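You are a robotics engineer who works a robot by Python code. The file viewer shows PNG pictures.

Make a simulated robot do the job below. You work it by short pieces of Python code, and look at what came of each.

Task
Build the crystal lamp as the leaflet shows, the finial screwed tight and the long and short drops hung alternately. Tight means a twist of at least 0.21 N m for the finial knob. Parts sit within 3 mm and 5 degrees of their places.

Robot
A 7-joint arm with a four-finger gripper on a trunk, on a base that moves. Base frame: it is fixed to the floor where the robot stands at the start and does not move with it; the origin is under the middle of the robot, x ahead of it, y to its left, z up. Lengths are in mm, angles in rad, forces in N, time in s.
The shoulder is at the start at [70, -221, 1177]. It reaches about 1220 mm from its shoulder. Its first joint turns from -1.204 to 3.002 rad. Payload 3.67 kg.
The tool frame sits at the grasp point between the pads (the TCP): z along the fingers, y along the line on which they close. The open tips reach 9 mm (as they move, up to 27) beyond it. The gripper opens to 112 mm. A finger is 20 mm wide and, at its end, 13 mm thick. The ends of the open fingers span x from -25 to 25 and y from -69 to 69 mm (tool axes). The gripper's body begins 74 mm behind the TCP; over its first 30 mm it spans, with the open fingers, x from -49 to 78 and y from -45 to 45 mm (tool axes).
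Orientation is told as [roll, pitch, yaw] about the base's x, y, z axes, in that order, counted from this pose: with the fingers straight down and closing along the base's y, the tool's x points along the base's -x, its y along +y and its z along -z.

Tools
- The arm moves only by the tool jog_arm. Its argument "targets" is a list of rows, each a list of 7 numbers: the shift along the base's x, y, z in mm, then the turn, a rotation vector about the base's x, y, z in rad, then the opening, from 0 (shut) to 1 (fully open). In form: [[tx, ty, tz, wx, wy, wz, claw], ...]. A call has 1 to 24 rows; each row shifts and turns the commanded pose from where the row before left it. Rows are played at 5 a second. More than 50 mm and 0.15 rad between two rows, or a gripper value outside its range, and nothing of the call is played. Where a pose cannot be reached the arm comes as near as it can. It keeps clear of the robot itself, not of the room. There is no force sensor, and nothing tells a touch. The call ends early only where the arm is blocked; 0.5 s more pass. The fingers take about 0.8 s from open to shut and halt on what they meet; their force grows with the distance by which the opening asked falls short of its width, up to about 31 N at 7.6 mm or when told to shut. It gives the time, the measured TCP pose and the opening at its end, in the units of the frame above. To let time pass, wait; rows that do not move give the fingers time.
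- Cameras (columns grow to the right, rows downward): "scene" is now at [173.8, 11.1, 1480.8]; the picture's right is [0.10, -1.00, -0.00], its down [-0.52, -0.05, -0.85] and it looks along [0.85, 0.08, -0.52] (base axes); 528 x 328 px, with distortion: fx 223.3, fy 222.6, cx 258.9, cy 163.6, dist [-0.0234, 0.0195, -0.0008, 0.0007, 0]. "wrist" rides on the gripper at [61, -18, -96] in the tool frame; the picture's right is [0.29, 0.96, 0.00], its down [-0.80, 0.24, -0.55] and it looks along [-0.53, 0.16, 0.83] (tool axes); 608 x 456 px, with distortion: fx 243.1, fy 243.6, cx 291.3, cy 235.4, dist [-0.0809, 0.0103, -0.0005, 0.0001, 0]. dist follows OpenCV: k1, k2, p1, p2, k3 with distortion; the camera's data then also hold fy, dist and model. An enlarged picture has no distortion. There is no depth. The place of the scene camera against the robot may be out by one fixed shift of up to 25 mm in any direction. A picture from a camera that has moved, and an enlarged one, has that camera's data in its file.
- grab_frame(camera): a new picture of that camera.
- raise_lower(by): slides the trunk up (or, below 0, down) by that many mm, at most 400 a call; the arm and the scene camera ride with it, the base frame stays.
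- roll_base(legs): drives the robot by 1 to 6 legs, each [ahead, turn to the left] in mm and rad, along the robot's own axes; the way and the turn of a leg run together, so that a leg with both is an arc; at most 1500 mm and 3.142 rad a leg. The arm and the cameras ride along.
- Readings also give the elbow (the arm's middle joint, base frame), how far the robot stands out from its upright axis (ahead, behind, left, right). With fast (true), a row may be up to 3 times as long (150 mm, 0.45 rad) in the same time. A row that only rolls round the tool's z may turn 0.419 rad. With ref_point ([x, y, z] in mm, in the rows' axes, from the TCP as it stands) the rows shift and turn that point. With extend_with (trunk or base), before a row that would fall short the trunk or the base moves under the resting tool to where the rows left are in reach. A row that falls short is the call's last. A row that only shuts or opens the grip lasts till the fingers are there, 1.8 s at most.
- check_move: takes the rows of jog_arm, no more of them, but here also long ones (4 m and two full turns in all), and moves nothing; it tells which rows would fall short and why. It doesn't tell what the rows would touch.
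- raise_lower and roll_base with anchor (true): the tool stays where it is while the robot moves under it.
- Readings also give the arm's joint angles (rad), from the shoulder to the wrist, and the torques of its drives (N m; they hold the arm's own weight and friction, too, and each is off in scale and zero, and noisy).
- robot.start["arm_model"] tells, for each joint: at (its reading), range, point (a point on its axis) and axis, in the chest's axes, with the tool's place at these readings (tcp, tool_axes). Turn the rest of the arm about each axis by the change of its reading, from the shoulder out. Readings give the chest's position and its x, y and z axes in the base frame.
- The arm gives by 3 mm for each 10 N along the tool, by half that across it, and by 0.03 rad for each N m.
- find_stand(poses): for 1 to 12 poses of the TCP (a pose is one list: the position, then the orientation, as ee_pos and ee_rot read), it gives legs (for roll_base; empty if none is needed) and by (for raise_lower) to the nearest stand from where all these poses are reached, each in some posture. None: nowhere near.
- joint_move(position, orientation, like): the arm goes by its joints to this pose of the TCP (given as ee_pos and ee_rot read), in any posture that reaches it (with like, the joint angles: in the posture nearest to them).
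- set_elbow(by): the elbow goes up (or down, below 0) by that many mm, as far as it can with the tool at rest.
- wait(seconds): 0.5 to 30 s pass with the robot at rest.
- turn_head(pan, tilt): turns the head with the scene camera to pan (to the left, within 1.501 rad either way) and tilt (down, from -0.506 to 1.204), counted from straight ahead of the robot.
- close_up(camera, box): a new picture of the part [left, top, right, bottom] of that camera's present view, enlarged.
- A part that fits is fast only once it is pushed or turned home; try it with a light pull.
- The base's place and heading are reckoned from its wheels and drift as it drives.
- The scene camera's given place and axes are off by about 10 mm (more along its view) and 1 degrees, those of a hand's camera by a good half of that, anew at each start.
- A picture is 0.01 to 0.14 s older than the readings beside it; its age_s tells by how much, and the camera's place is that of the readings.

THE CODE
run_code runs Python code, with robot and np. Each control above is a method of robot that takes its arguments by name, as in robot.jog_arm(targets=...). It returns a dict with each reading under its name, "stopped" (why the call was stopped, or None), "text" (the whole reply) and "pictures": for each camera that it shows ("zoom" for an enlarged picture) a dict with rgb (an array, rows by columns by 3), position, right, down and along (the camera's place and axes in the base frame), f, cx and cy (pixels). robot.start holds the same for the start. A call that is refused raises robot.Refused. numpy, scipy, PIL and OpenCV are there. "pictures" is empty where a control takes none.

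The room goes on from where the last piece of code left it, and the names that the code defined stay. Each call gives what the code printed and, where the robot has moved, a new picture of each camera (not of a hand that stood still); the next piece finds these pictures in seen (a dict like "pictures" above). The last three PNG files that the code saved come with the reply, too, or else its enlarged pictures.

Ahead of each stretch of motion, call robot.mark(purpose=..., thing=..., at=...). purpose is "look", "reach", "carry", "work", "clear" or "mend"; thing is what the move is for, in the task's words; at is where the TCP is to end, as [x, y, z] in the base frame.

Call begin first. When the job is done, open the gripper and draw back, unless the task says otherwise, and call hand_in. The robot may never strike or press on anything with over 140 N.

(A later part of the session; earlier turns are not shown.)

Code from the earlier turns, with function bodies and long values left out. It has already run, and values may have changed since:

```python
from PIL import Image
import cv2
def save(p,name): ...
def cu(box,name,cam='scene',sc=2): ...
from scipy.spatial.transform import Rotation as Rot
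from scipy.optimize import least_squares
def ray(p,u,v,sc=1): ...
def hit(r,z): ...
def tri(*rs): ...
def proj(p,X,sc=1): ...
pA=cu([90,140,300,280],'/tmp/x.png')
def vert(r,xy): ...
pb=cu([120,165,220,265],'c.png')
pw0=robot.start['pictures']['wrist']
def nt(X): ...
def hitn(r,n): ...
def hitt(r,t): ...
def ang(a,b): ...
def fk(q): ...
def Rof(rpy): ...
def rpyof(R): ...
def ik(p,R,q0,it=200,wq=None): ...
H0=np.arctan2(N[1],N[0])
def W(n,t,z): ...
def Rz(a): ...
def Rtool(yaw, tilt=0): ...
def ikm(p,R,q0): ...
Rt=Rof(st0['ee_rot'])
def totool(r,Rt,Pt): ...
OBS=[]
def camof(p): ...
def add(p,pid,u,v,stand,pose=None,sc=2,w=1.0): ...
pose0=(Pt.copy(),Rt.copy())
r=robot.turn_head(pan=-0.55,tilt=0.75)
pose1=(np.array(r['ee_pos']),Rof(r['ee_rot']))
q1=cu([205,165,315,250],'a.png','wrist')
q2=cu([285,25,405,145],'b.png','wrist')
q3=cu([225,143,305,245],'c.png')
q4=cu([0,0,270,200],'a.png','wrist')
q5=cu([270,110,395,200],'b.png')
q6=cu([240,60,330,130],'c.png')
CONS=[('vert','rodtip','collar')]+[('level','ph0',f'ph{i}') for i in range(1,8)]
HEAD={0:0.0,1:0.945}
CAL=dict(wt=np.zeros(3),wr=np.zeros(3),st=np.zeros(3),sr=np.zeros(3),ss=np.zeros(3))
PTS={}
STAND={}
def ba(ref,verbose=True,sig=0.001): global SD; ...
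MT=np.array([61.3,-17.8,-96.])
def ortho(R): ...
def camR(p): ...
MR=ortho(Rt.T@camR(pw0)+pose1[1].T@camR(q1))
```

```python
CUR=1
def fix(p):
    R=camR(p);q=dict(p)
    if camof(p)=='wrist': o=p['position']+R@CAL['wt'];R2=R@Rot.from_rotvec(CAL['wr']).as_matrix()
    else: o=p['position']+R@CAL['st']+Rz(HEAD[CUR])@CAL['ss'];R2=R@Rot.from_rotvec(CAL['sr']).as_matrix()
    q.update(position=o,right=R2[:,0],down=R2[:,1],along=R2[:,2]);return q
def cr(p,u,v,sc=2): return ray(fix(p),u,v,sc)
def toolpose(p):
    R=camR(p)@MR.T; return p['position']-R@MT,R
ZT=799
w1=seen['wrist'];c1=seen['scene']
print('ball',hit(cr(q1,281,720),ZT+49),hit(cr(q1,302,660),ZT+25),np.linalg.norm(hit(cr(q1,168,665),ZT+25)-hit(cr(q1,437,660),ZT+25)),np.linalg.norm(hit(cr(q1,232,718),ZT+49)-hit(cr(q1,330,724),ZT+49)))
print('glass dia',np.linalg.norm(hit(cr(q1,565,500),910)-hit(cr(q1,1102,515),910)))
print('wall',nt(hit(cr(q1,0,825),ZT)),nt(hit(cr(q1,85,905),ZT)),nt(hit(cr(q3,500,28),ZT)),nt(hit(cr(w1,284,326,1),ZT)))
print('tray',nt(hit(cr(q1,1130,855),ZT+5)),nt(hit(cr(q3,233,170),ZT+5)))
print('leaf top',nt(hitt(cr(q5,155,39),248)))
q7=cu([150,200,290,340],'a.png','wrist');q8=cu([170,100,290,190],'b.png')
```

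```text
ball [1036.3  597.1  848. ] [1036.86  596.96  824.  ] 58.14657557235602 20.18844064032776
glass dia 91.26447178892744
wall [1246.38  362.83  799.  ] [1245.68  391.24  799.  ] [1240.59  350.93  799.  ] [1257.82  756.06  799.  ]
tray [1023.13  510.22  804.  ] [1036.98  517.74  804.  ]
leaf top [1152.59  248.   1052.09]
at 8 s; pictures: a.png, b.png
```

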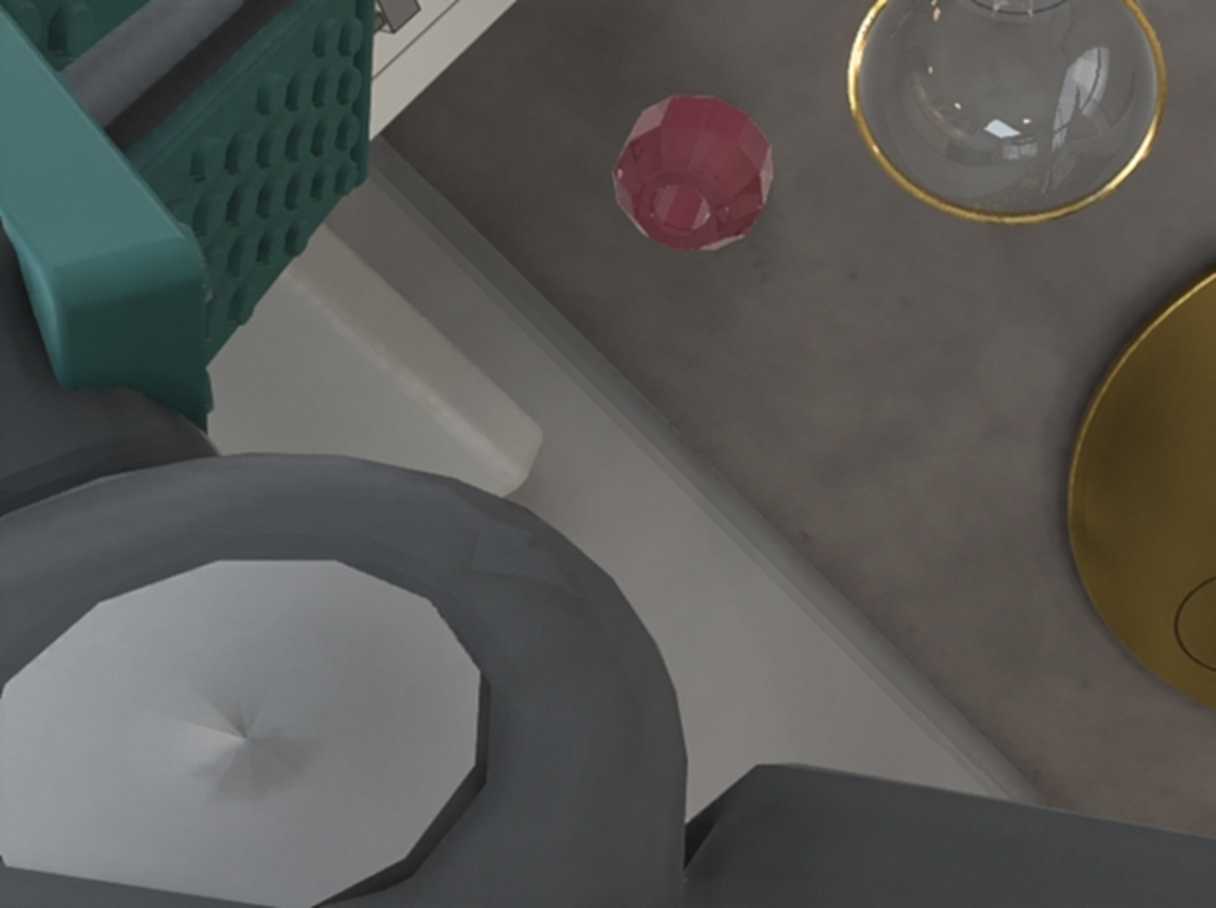

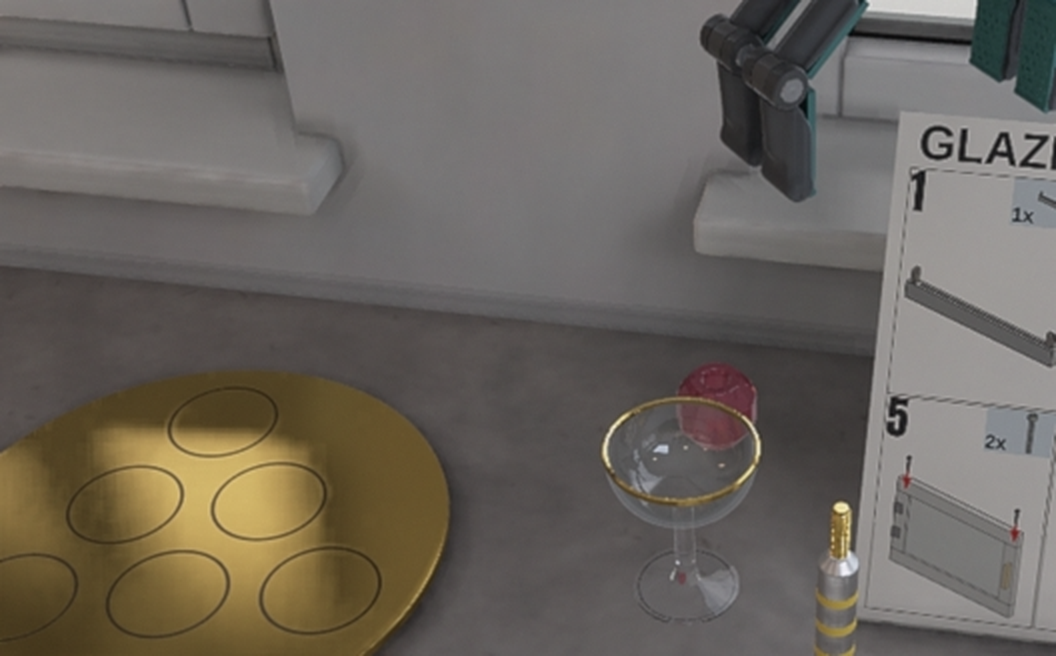

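```python
from scipy.interpolate import CubicSpline, PchipInterpolator
from scipy.spatial.transform import Slerp
print('sill',nt(tri(cr(q7,541,432),cr(q8,695,249))[0]),nt(tri(cr(q7,520,478),cr(q8,697,222))[0]))
LOG=[]
def now():
    p=robot.grab_frame(camera='wrist')['pictures']['wrist'];return toolpose(p)
def plan(start,wps,g0,step=42,astep=0.13,ease=True):
    """start=(P,R); wps: list of (P,R,g); smooth curve through the points"""
    Ps=np.array([start[0]]+[w[0] for w in wps],float);Rs=Rot.from_matrix([start[1]]+[w[1] for w in wps]);G=np.array([g0]+[w[2] for w in wps],float)
    seg=np.maximum(np.linalg.norm(np.diff(Ps,axis=0),axis=1)/step,(Rs[1:]*Rs[:-1].inv()).magnitude()/astep)+1e-6
    s=np.r_[0,np.cumsum(seg)];f=PchipInterpolator(s,Ps);sl=Slerp(s,Rs)
    u=np.linspace(0,s[-1],400);PP=f(u);RR=sl(u)
    c=np.r_[0,np.cumsum(np.maximum(np.linalg.norm(np.diff(PP,axis=0),axis=1)/step,(RR[1:]*RR[:-1].inv()).magnitude()/astep)+1e-9)]
    if ease and c[-1]>1.5:
        n=int(np.ceil(c[-1]+1.0));w=np.ones(n);w[0]=0.55;w[-1]=0.45
    else: w=np.ones(max(1,int(np.ceil(c[-1]))))
    uu=np.interp(np.r_[0,np.cumsum(w)]/w.sum()*c[-1],c,u);uu[-1]=s[-1]
    PP=f(uu);RR=sl(uu);gg=np.interp(uu,s,G)
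    return [[*map(float,PP[i+1]-PP[i]),*map(float,(RR[i+1]*RR[i].inv()).as_rotvec()),float(np.clip(gg[i+1],0,1))] for i in range(len(uu)-1)]
GRIP=1.0
def run(rows,quiet=False,**kw):
    global GRIP,last
    for i in range(0,len(rows),24):
        last=robot.jog_arm(targets=rows[i:i+24],**kw);GRIP=rows[i:i+24][-1][6]
        if last['stopped']: print('STOPPED',last['stopped'],last['text']);break
    P,R=now();LOG.append((last,P,R))
    if not quiet: print('t',last['t'],'cam-tcp',P,'rpy',rpyof(R).round(3).tolist(),'ee',last['ee_pos'],last['ee_rot'],'w',last['width'],'\n q',last['joint angles'],'tq',last['joint torques'],'elbow',last['elbow'])
    return last
BALL=np.array([1036.6,597,824.])
Rb=Rtool(H0-np.radians(78),np.radians(52))
Gb=BALL-Rb@np.array([13,0,12.])
pre=Gb-Rb[:,2]*95+np.array([0,0,35.])
print(nt(Gb),nt(pre))
st=now();print(st[0],rpyof(st[1]))
Rm=Rtool(-0.62,np.radians(30))
rows=plan(st,[(W(1050,410,1090),Rm,0.8),(pre,Rb,0.75)],1.0)
print(len(rows),robot.check_move(targets=rows)['text'])
ap=plan((pre,Rb),[(Gb,Rb,0.75)],0.75)
print(robot.check_move(targets=rows+[[*(Gb-pre),0,0,0,0.75]])['text'])
```

```text
sill [1211.88  383.58  899.92] [1210.97  382.12  923.36]
[1141.57  358.11  841.63] [1126.    431.34  935.12]
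[ 825.9   425.21 1201.76] [0.   0.   0.94]
19 every row is in reach
every row is in reach
at 8 s; pictures: scene, wrist
```

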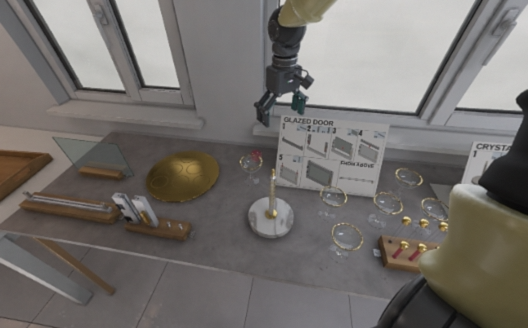

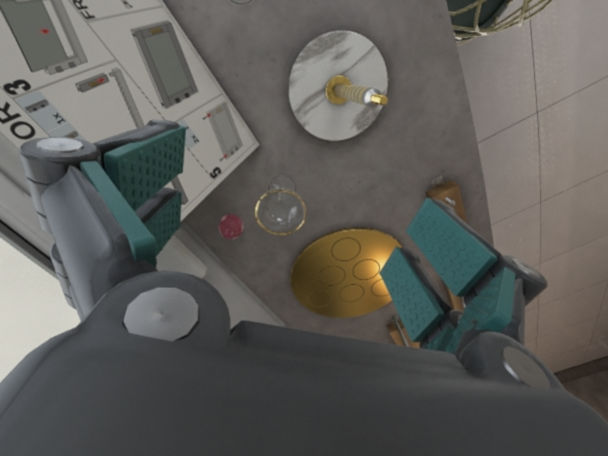

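```python
robot.mark(purpose='reach',thing='red crystal ball',at=Gb.tolist())
run(rows)
def zoomat(cam,X,half,name,sc=2):
    p=robot.grab_frame(camera=cam)['pictures'][cam];u,v=proj(fix(p),X)[0]
    h,w=p['rgb'].shape[:2];hx=half*w/h
    box=[max(0,u-hx),max(0,v-half),min(w,u+hx),min(h,v+half)]
    return cu([float(round(b)) for b in box],name,cam,sc)
a1=zoomat('wrist',BALL,55,'a.png')
a2=zoomat('scene',BALL+[-40,30,60],45,'b.png')
```

```text
t 12.7 cam-tcp [1004.02  664.19  935.5 ] rpy [-0.001, -0.912, -1.147] ee [1005.1, 666.7, 934.6] [0.0, -0.915, -1.145] w 84.7 
 q [1.681, -0.18, -0.595, 0.833, -0.182, -1.361, 2.117] tq [53.68, -1.55, -6.88, -8.34, -0.7, -0.66, -0.33] elbow [598.5, 567.7, 1300.4]
at 13 s; pictures: scene, wrist, a.png, b.png
```

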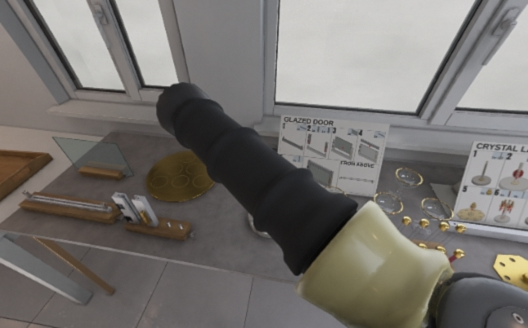

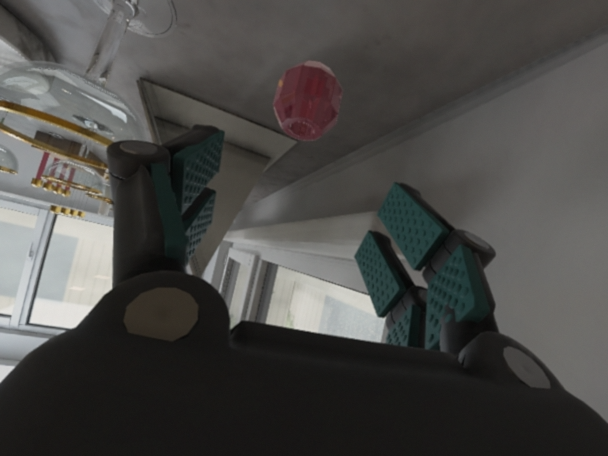

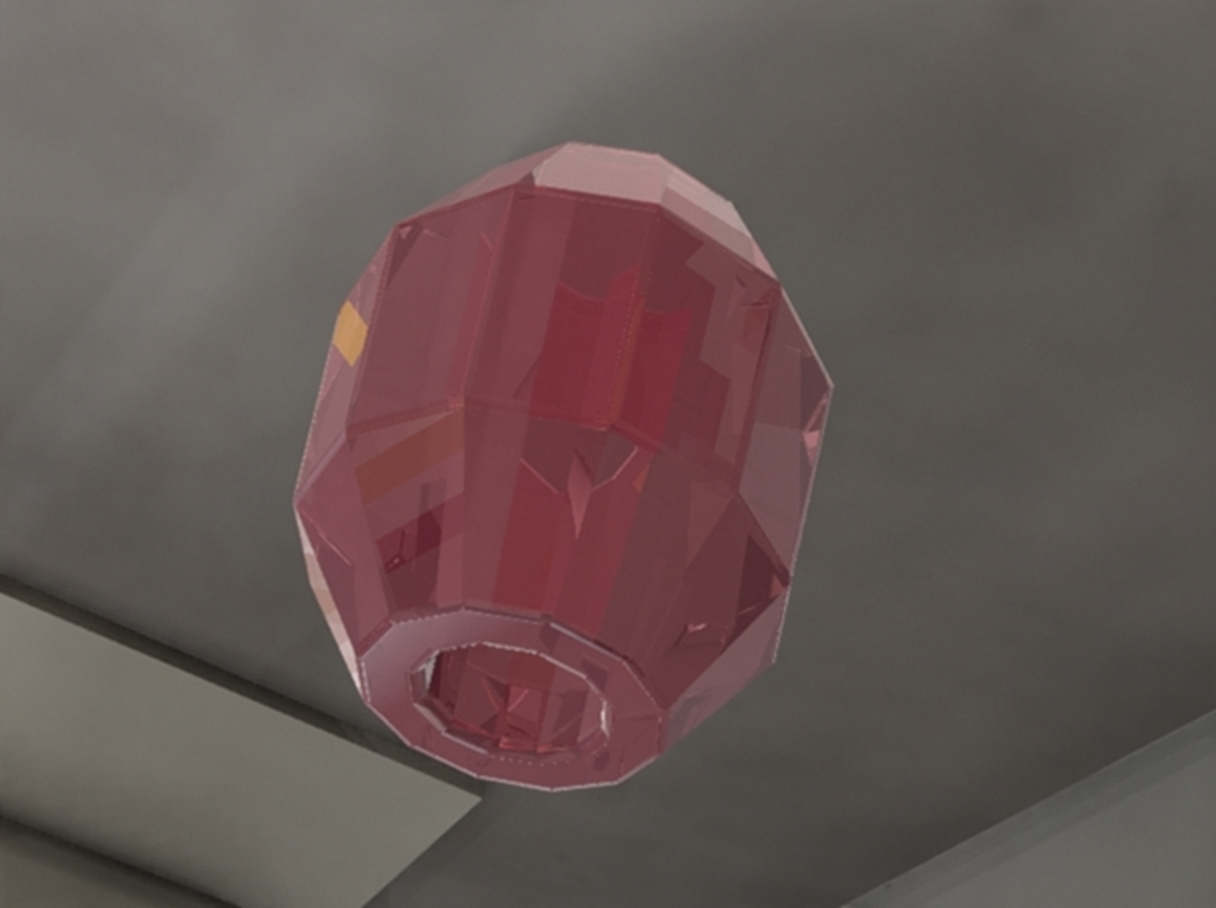

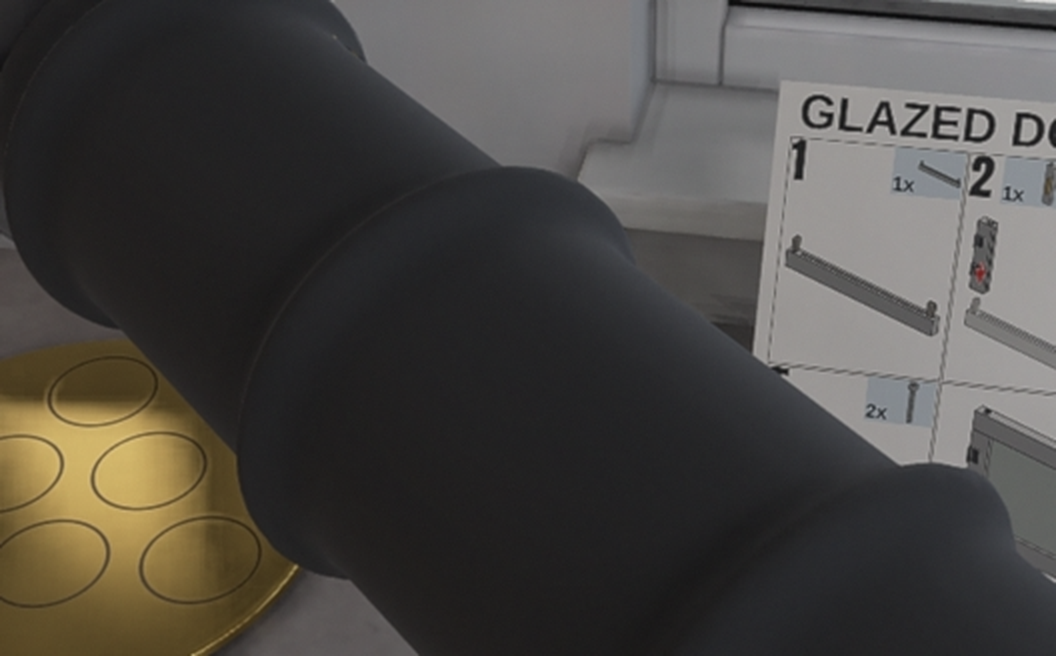

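```python
topr=[(360,657),(394,622),(467,607),(550,617),(626,659),(664,713),(660,756),(620,783),(553,791),(478,777),(411,745),(367,703)]
c=np.mean([hit(cr(a1,*q),850) for q in topr],0);u,v=proj(fix(a1),c,2)[0];print(u,v)
add(a1,'balltop',u,v,1)
a3=cu([70,0,210,130],'a.png','wrist')
a4=cu([170,100,420,290],'b.png','wrist')
ba(1)
for k in ['rodtip','collar','balltop','gfoot']: print(k,PTS[k],SD[k])
up=[(294,503),(347,433),(464,402),(610,426),(736,491),(790,582)];lo=[(398,223),(518,186),(660,204),(779,285),(833,386)];bo=[(567,143),(659,154),(728,200)]
def fitball():
    bt=PTS['balltop'];f=fix(a1)
    def res(x):
        ph,r1,R,z2,z1,z0=x;out=[]
        for pts,r,z,k0 in [(topr,r1,bt[2],0),(up,R,z2,0),(lo,R,z1,1),(bo,r1,z0,2)]:
            a=ph+sg*(np.arange(len(pts))+k0)*np.pi/6
            X=np.c_[bt[0]+r*np.cos(a),bt[1]+r*np.sin(a),np.full(len(a),z)]
            out.append((proj(f,X,2)-pts).ravel())
        return np.concatenate(out)
    h=[hit(cr(a1,*q),bt[2])-bt for q in topr[:2]];ph=np.arctan2(h[0][1],h[0][0]);sg=np.sign(np.cross(h[0],h[1])[2])
    s=least_squares(res,[ph,16,29,835,812,799]);return s.x,np.abs(s.fun).mean()
print(fitball())
```

```text
512.0449918491094 706.2564115040738
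cal [[-5.0, 6.2, 5.3], [3.7, 0.1, 5.9], [-1.6, 4.9, 5.5], [11.6, -0.0, 10.7], [1.7, -3.0, -13.3]]
sd [[0.5, 0.4, 0.4], [2.8, 2.7, 2.7], [5.9, 7.9, 5.7], [3.6, 4.1, 3.0], [6.6, 5.4, 8.7]]
stands {0: array([-2.94, -1.45,  7.68])}
rms 0.65 [('balltop', 'scene', 1, np.float64(2.8)), ('LFAt', 'scene', 0, np.float64(1.9)), ('Lbl', 'scene', 1, np.float64(1.5)), ('Lg5', 'scene', 1, np.float64(1.4)), ('grim', 'scene', 1, np.float64(1.3)), ('Lg5', 'wrist', 1, np.float64(1.2))]
rodtip [ 738.48  412.52 1060.32] [0.84 0.77 2.09]
collar [738.45 412.5  831.97] [0.88 0.82 4.56]
balltop [1033.75  595.26  850.89] [0.86 1.24 1.15]
gfoot [895.6  558.71 802.14] [2.35 2.95 6.55]
(array([ -2.72,  16.68,  26.64, 836.99, 815.  , 801.12]), np.float64(1.5041065523738313))
at 13 s; pictures: a.png, b.png
```

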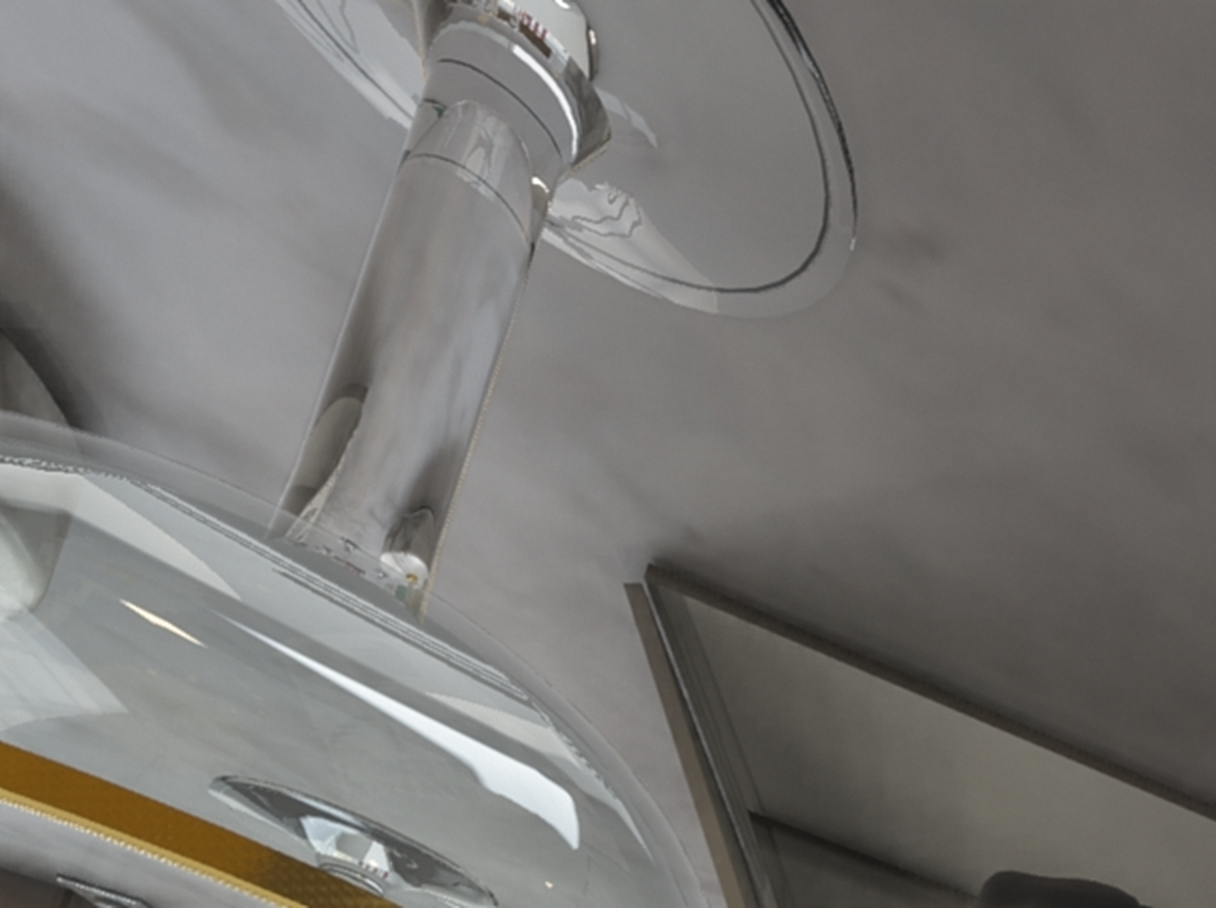

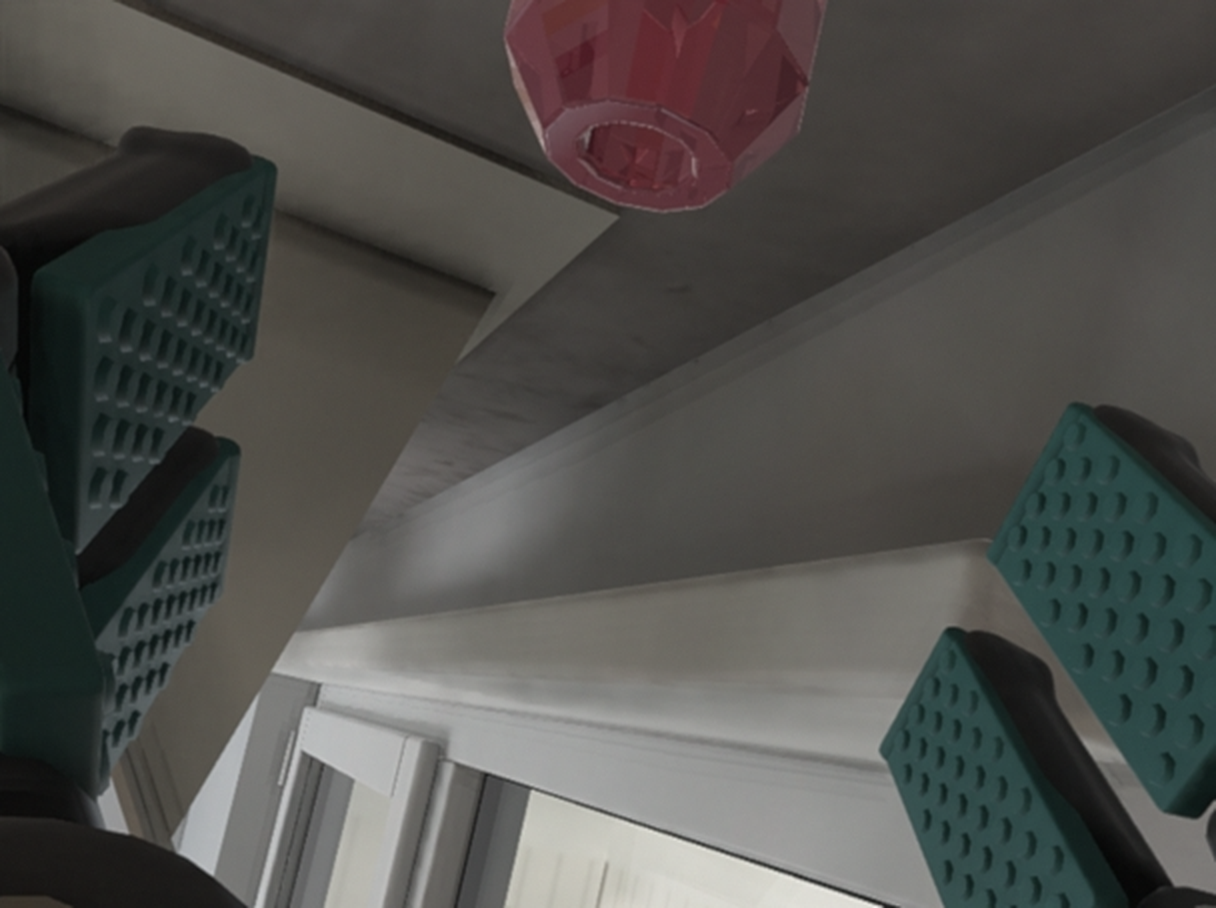

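```python
ZT=801
def tray(p,u,v,sc=2):
    P,R=toolpose(p);return totool(cr(p,u,v,sc),R,P)
for (u,v),y in [((277,168),-1),((251,358),-1),((240,450),-1),((222,598),-1),((1070,404),1),((985,553),1),((947,629),1),((880,750),1)]:
    o,d=tray(a4,u,v);print(o+d*(y*42.35-o[1])/d[1])
BALL=np.r_[PTS['balltop'][:2],826.]
Rb=Rtool(np.radians(-51.5),np.radians(52))
Gb=BALL-Rb@np.array([12,0,12.])
mid=Gb-Rb[:,2]*40+np.array([0,0,12.])
rows=plan(now(),[(mid,Rb,0.68),(Gb,Rb,0.66)],GRIP,step=30,astep=0.09)
print(len(rows),robot.check_move(targets=rows)['text'],Gb)
```

```text
[ 24.63 -42.35  18.75]
[  5.63 -42.35  18.27]
[ -5.24 -42.35  18.85]
[-25.32 -42.35  19.74]
[24.79 42.35 19.51]
[ 5.65 42.35 19.95]
[-4.71 42.35 19.06]
[-24.05  42.35  18.96]
6 every row is in reach [1032.46  596.88  842.84]
at 13 s; pictures: scene, wrist
```

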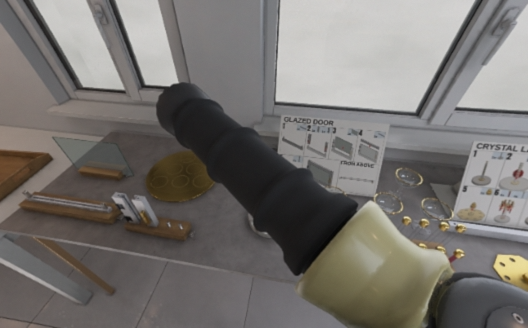

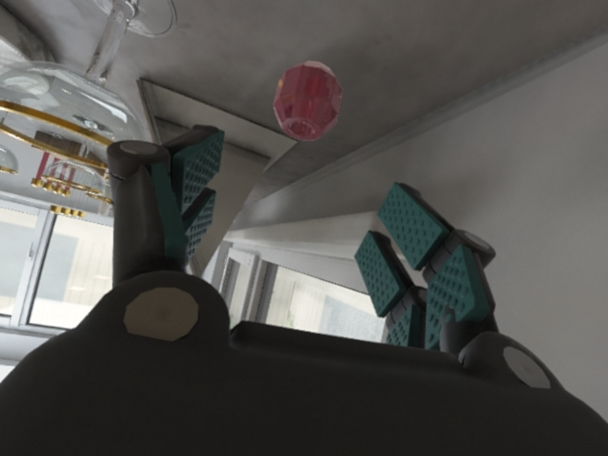

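```python
CMD=(pre.copy(),Rtool(H0-np.radians(78),np.radians(52)))
RES=[]
def go(wps,step=42,astep=0.13,ease=True,quiet=False,tail=None,check=True,**kw):
    global CMD
    wps=[(np.array(w[0],float),CMD[1] if w[1] is None else w[1],GRIP if w[2] is None else w[2]) for w in wps]
    rows=plan(CMD,wps,GRIP,step,astep,ease)+(tail or [])
    if check and len(rows)<=24:
        t=robot.check_move(targets=rows)['text']
        if 'every row is in reach' not in t: print('NOT RUN:',t);return None
    r=run(rows,quiet,**kw);CMD=(wps[-1][0],wps[-1][1])
    _,P,R=LOG[-1];d1=P-CMD[0];d2=np.array(r['ee_pos'])-CMD[0];RES.append((d1,d2))
    if not quiet: print(' off cam',d1.round(1),'ee',d2.round(1),'rot mrad',(1e3*Rot.from_matrix(R@CMD[1].T).as_rotvec()).round(1),'rows',len(rows))
    return r
def grip(g,quiet=False): return run([[0,0,0,0,0,0,g]],quiet)
robot.mark(purpose='reach',thing='red crystal ball',at=Gb.tolist())
go([(mid,Rb,0.68),(Gb,Rb,0.66)],step=30,astep=0.09)
b1=cu([180,110,430,330],'a.png','wrist')
```

```text
t 14.3 cam-tcp [1031.07  598.21  844.57] rpy [-0.003, -0.907, -0.897] ee [1032.3, 597.0, 843.1] [-0.002, -0.905, -0.897] w 74.6 
 q [1.649, -0.201, -0.614, 1.075, -0.276, -0.942, 2.077] tq [52.09, -1.52, -9.35, -5.7, -0.48, -0.53, -0.34] elbow [590.1, 572.1, 1285.5]
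 off cam [-1.4  1.3  1.7] ee [-0.2  0.1  0.3] rot mrad [-0.5  2.  -0.3] rows 6
at 14 s; pictures: scene, wrist, a.png
```

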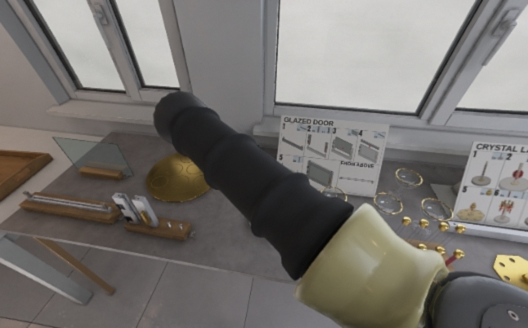

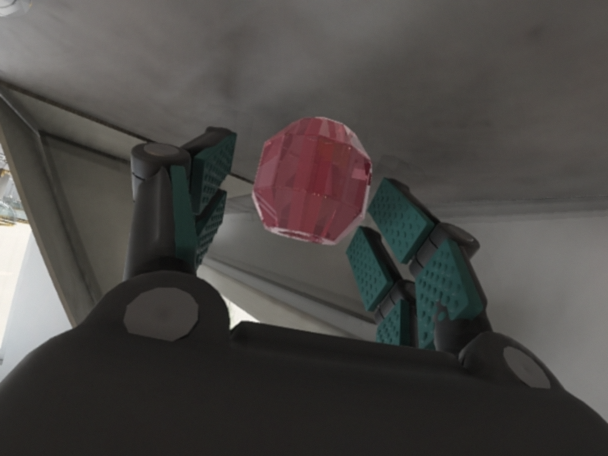

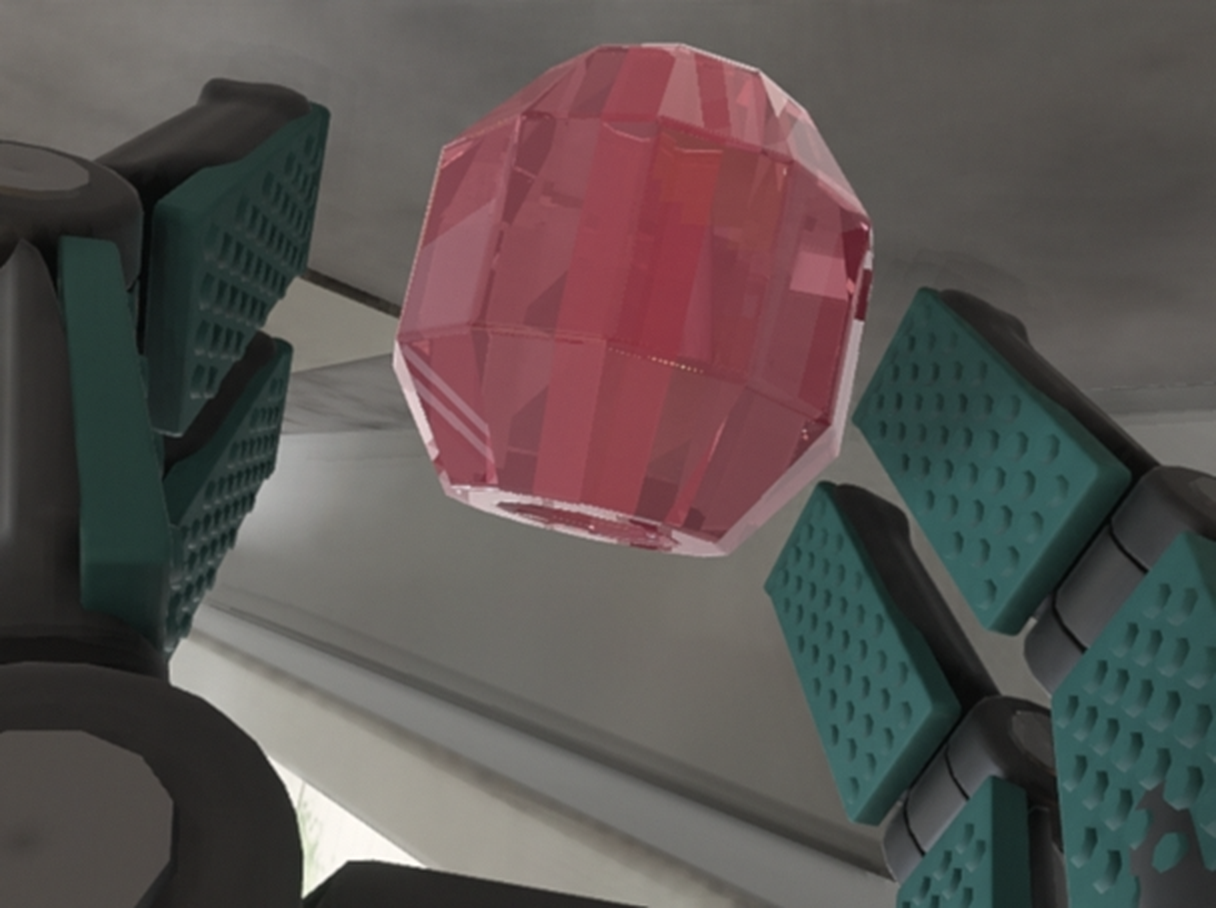

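```python
def eepose(r): return np.array(r['ee_pos'],float),Rof(r['ee_rot'])
def attach(p,pose):
    """put the wrist picture at the place that the TCP reading gives"""
    if 'ee' in p: return p
    Rm=ortho(camR(p)@MR.T+pose[1]);p['ee']=(pose[0].copy(),Rm)
    if camof(p)=='wrist':
        Rc=Rm@MR;p.update(position=pose[0]+Rm@MT,right=Rc[:,0],down=Rc[:,1],along=Rc[:,2])
    return p
def cu(box,name,cam='scene',sc=2):
    r=robot.close_up(camera=cam,box=[float(b) for b in box]); p=r['pictures']['zoom']
    if cam=='wrist': attach(p,eepose(last))
    if name:
        im=Image.fromarray(p['rgb']).resize((p['rgb'].shape[1]*sc,p['rgb'].shape[0]*sc),Image.LANCZOS);im.save(name)
    return p
known=[(pw0['position'],pose0),(q1['position'],pose1),(a1['position'],eepose(LOG[0][0]))]
for o in OBS:
    if o['cam']=='wrist':
        for pos,pose in known:
            if np.linalg.norm(o['o']-pos)<0.2:
                Rm=ortho(o['R']@MR.T+pose[1]);o['R']=Rm@MR;o['o']=pose[0]+Rm@MT;break
attach(a1,eepose(LOG[0][0]));attach(b1,eepose(LOG[1][0]))
upb=[(399,341),(486,331),(609,339),(748,386),(831,420)];lob=[(443,149),(519,119),(659,121),(794,161),(868,222)]
for k,q in zip(range(5),lob): pass
ba(1);bx,e=fitball();print(bx,e,PTS['balltop'])
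def draw(p,Xs,name,lines=(),sc=2,col=(0,255,0)):
    im=cv2.resize(np.ascontiguousarray(p['rgb']),None,fx=sc,fy=sc,interpolation=cv2.INTER_CUBIC);f=fix(p)
    if len(Xs):
        for u,v in proj(f,Xs,sc): cv2.circle(im,(int(round(u*8)),int(round(v*8))),20,col,-1,cv2.LINE_AA,3)
    for L in lines: cv2.polylines(im,[np.round(proj(f,L,sc)*8).astype(np.int32)],False,col,1,cv2.LINE_AA,3)
    Image.fromarray(im).save(name)
def ring(c,r,z,ph=0,n=48): a=ph+np.arange(n+1)*2*np.pi/n;return np.c_[c[0]+r*np.cos(a),c[1]+r*np.sin(a),np.full(n+1,z)]
bt=PTS['balltop']
draw(b1,[],'a.png',[ring(bt,r,z,bx[0],12) for r,z in [(bx[1],bt[2]),(bx[2],bx[3]),(bx[2],bx[4]),(bx[1],bx[5])]])
```

```text
cal [[-5.1, 5.9, 5.3], [1.8, 0.7, 6.1], [-1.5, 5.2, 4.9], [12.5, -0.7, 11.3], [0.8, -2.6, -12.9]]
sd [[0.5, 0.4, 0.4], [2.8, 2.7, 2.7], [5.8, 7.9, 5.7], [3.6, 4.1, 3.0], [6.6, 5.3, 8.6]]
stands {0: array([-2.23,  0.69,  7.53])}
rms 0.66 [('balltop', 'scene', 1, np.float64(2.8)), ('LFAt', 'scene', 0, np.float64(1.9)), ('Lbl', 'scene', 1, np.float64(1.7)), ('Lg5', 'scene', 1, np.float64(1.3)), ('Lg5', 'wrist', 1, np.float64(1.2)), (('tool', 25, -56, 9), 'scene', 1, np.float64(1.1))]
[ -2.72  16.74  26.71 835.96 813.96 800.12] 1.510388101596912 [1035.36  597.15  849.9 ]
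at 14 s; pictures: a.png
```

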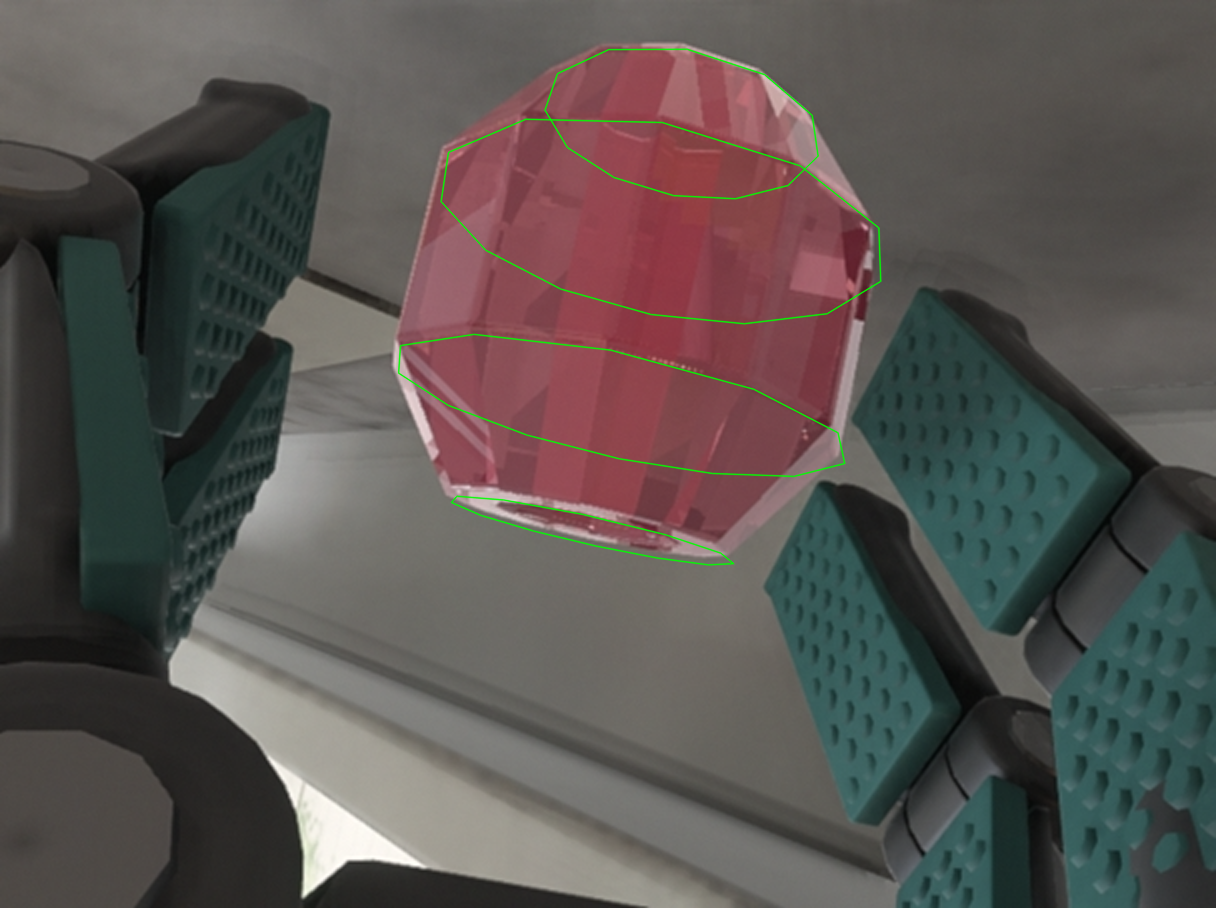

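```python
ZT=800
BALL=np.r_[PTS['balltop'][:2],825.]
Gb=BALL-Rb@np.array([12,0,12.]);print(Gb-CMD[0])
robot.mark(purpose='reach',thing='red crystal ball',at=Gb.tolist())
go([(Gb,Rb,0.55)],tail=[[0,0,0,0,0,0,0.0]])
b2=cu([180,110,430,330],None,'wrist')
draw(b2,[],'a.png',[ring(bt,r,z,bx[0],12) for r,z in [(bx[1],bt[2]),(bx[2],bx[3]),(bx[2],bx[4]),(bx[1],bx[5])]])
ROD=PTS['rodtip'].copy();print(ROD)
off=Gb-BALL
top=np.r_[ROD[:2],ROD[2]+25+18]+off
wps=[(Gb+[-5,5,70],Rb,0),(np.r_[Gb[:2]+[-90,-30],1040],Rb,0),(top+[70,55,12],Rb,0),(top,Rb,0)]
rows=plan(CMD,wps,0)
print(len(rows),robot.check_move(targets=rows+[[0,0,-245,0,0,0,0]])['text'])
```

```text
[ 1.61  1.88 -1.  ]
t 15.3 cam-tcp [1033.71  597.73  843.56] rpy [-0.007, -0.907, -0.897] ee [1034.2, 597.5, 843.4] [-0.005, -0.907, -0.896] w 51.9 
 q [1.644, -0.197, -0.614, 1.061, -0.274, -0.953, 2.073] tq [51.39, -0.92, -7.49, -6.11, -0.49, -0.39, -0.17] elbow [591.2, 574.5, 1284.3]
 off cam [-0.4 -1.   1.7] ee [ 0.1 -1.3  1.6] rot mrad [-2.1  3.6 -3.5] rows 2
[ 738.41  412.75 1060.31]
14 every row is in reach
at 15 s; pictures: scene, wrist, a.png
```

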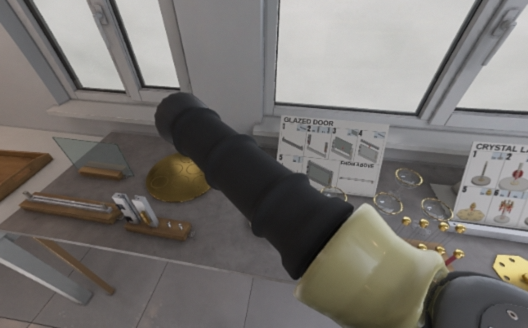

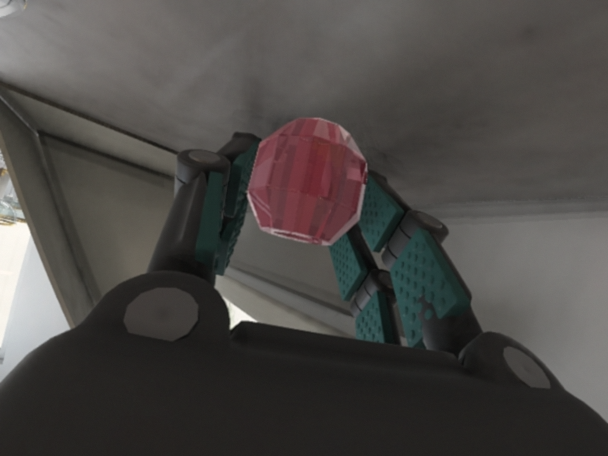

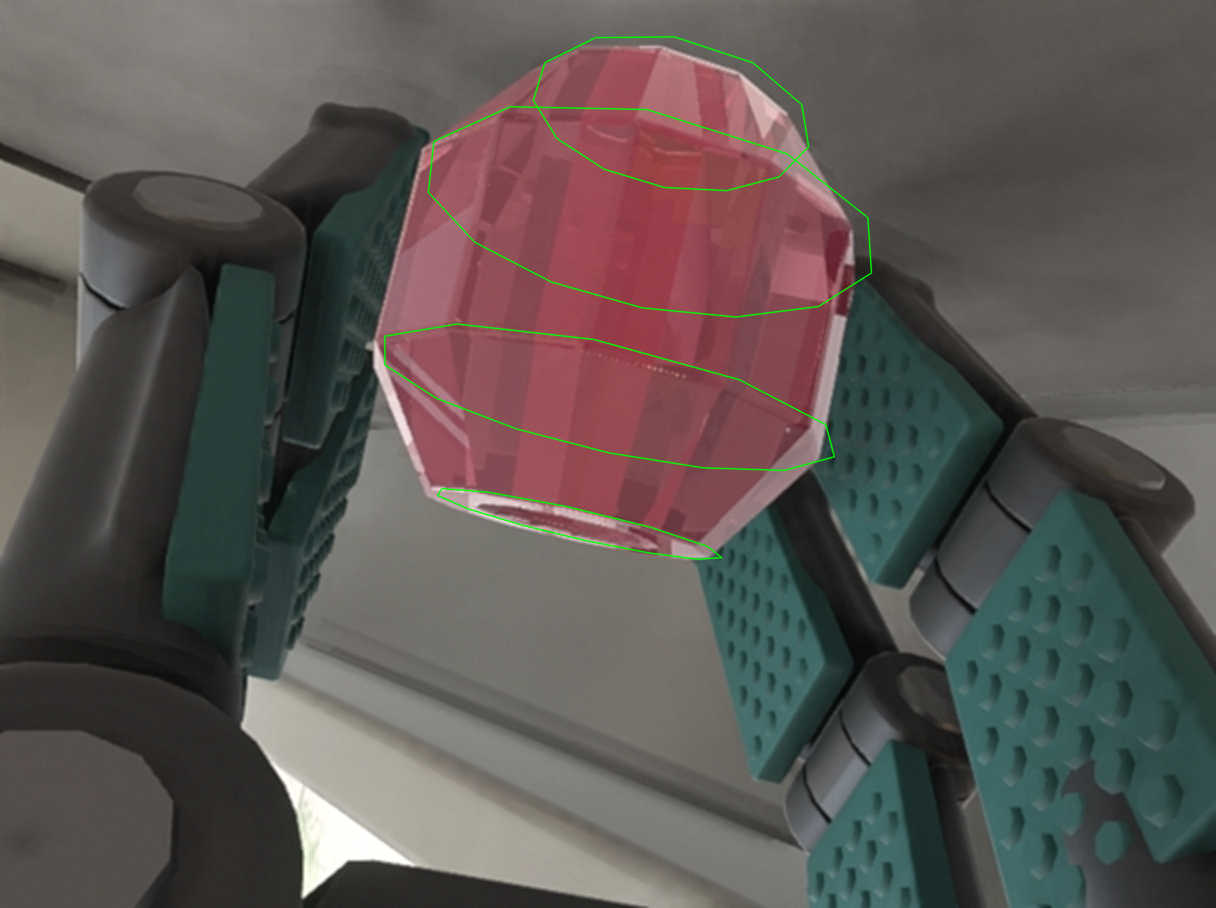

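```python
robot.mark(purpose='carry',thing='red crystal ball',at=(np.r_[ROD[:2],857]+off).tolist())
go(wps)
c1=cu([190,10,430,260],'a.png','wrist')
c2=zoomat('scene',ROD,40,'b.png')
```

```text
t 19.0 cam-tcp [ 734.71  414.43 1119.23] rpy [-0.009, -0.908, -0.894] ee [735.9, 415.8, 1118.2] [-0.004, -0.908, -0.897] w 51.9 
 q [2.562, -0.237, -0.054, 2.194, -0.827, -0.906, 2.592] tq [31.69, 4.53, -2.05, -5.72, -0.26, -1.55, -0.35] elbow [437.2, 426.1, 1677.6]
 off cam [-2.4  0.1 -0.9] ee [-1.2  1.4 -2. ] rot mrad [-3.4  4.  -2. ] rows 14
at 19 s; pictures: scene, wrist, a.png, b.png
```

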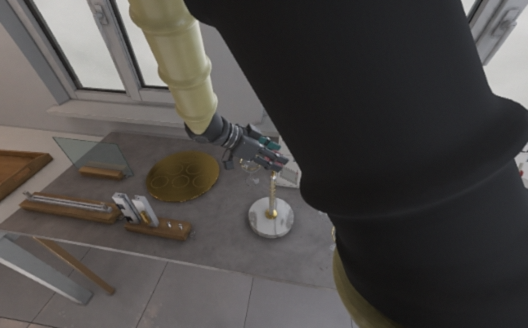

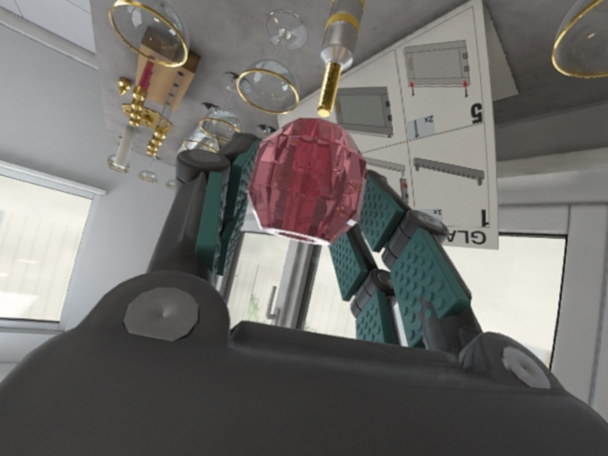

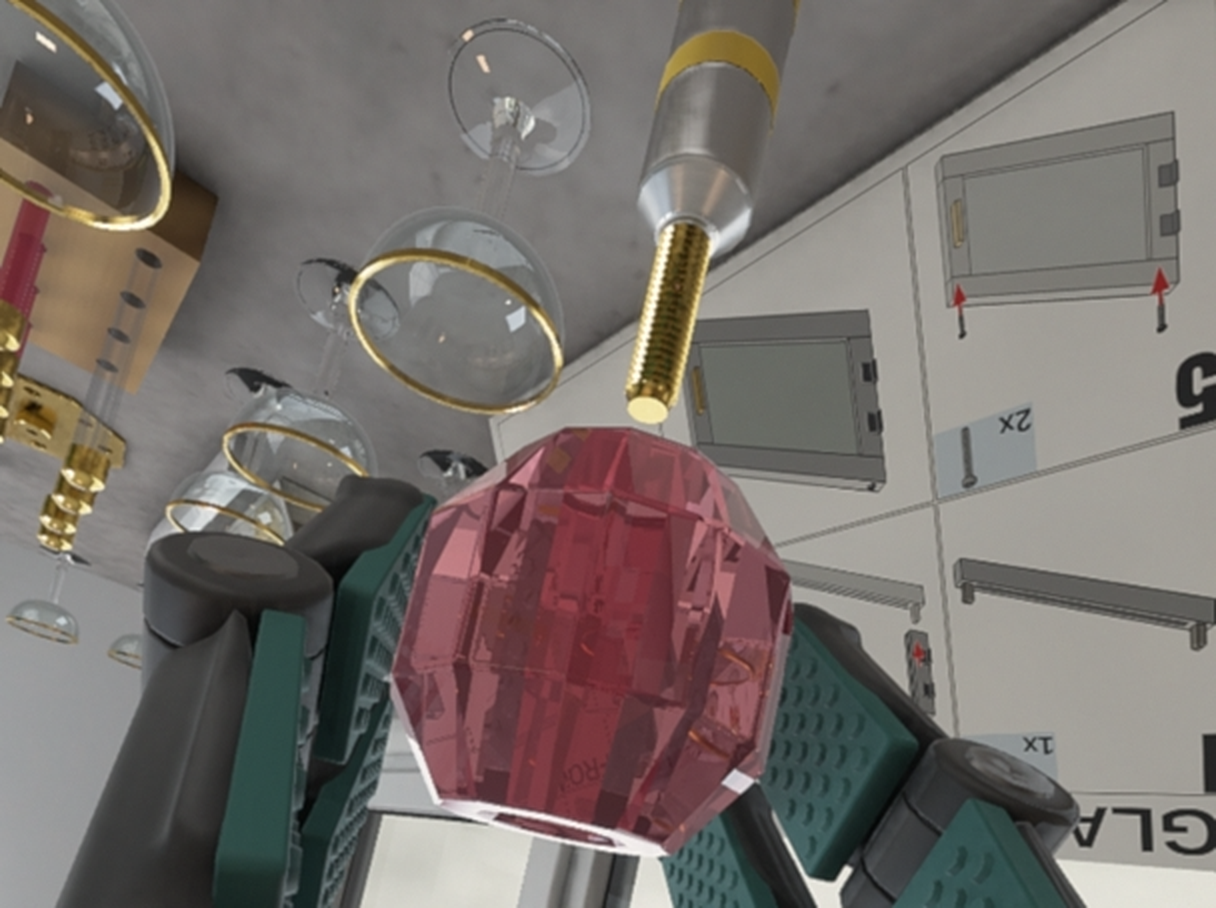

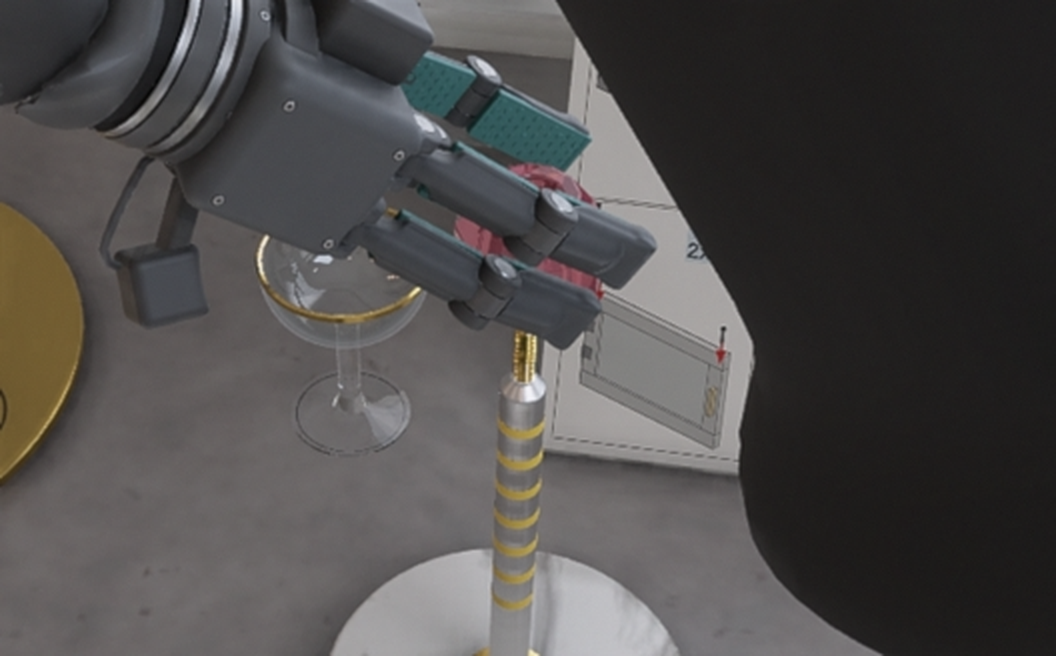

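```python
add(c1,'rodtip',648,408,1);add(c1,'L56',905,168,1)
for k,q in zip(range(5),lo): add(a1,f'bl{k}',*q,1)
for k,q in zip(range(6),up): add(a1,f'bu{k}',*q,1)
ba(1)
P,R=c1['ee'];print(PTS['rodtip'],SD['rodtip'],PTS['collar'])
def ballpts(c,Rr,ph,r,z,ks):
    a=ph+np.array(ks)*np.pi/6;return c+np.c_[r*np.cos(a),r*np.sin(a),np.full(len(a),z)]@Rr.T
def fitheld(p,ups,los,c0):
    f=fix(p)
    best=None
    for sg in (1,-1):
      for ph0 in np.arange(12)*np.pi/6:
        def res(x):
            Rr=Rot.from_rotvec([x[4],x[5],0]).as_matrix();ks=sg*np.arange(5)
            return np.r_[(proj(f,ballpts(x[:3],Rr,x[3],26.7,11,ks),2)-ups).ravel(),(proj(f,ballpts(x[:3],Rr,x[3],26.7,-11,ks),2)-los).ravel(),x[4:]*100,(x[:3]-c0)*0.3]
        s=least_squares(res,np.r_[c0,ph0,0,0])
        if best is None or s.cost<best.cost: best=s
    return best.x,np.abs(best.fun).mean()
x,e=fitheld(b2,[(379,338),(463,328),(584,341),(727,390),(812,425)],[(424,150),(497,120),(636,124),(773,165),(850,226)],BALL)
Pb,Rb2=b2['ee'];BT=Rb2.T@(x[:3]-Pb);print(x,x[4:]*1e3,e,BT)
cb=P+R@BT;Rr=R@Rb2.T@Rot.from_rotvec([x[4],x[5],0]).as_matrix();print('ball now',cb,'rod',PTS['rodtip'],'axis',Rr[:,2]*1e3)
ROD=PTS['rodtip']
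L=[ballpts(cb,Rr,x[3],r,z,range(13)) for r,z in [(16.7,25),(26.7,11),(26.7,-11),(16.7,-25)]]
draw(c1,[ROD],'a.png',L+[ring(ROD,8.7,ROD[2]-34),ring(ROD,4,ROD[2]-29),np.array([ROD,ROD-[0,0,80]])])
```

```text
cal [[-5.0, 6.0, 5.3], [2.8, 0.4, 7.3], [-2.4, 4.7, 5.2], [12.0, 0.7, 11.7], [0.9, -2.6, -13.0]]
sd [[0.5, 0.3, 0.4], [2.1, 2.7, 2.0], [5.3, 7.7, 5.6], [3.1, 3.6, 2.7], [6.4, 3.5, 8.3]]
stands {0: array([-1.93,  0.2 ,  7.52])}
rms 0.61 [('balltop', 'scene', 1, np.float64(2.6)), ('LFAt', 'scene', 0, np.float64(1.8)), ('Lbl', 'scene', 1, np.float64(1.7)), ('Lg5', 'scene', 1, np.float64(1.2)), ('Lg5', 'wrist', 1, np.float64(1.2)), (('tool', -25, -56, 9), 'scene', 0, np.float64(1.1))]
[ 738.35  412.72 1060.48] [0.48 0.51 0.64] [738.32 412.71 831.9 ]
[1036.66  594.42  824.84    3.54   -0.01    0.01] [-5.44  7.12] 2.153351868644911 [12.19  0.08 14.54]
ball now [ 738.37  412.7  1099.64] rod [ 738.35  412.72 1060.48] axis [  6.77   6.3  999.96]
at 19 s; pictures: a.png
```

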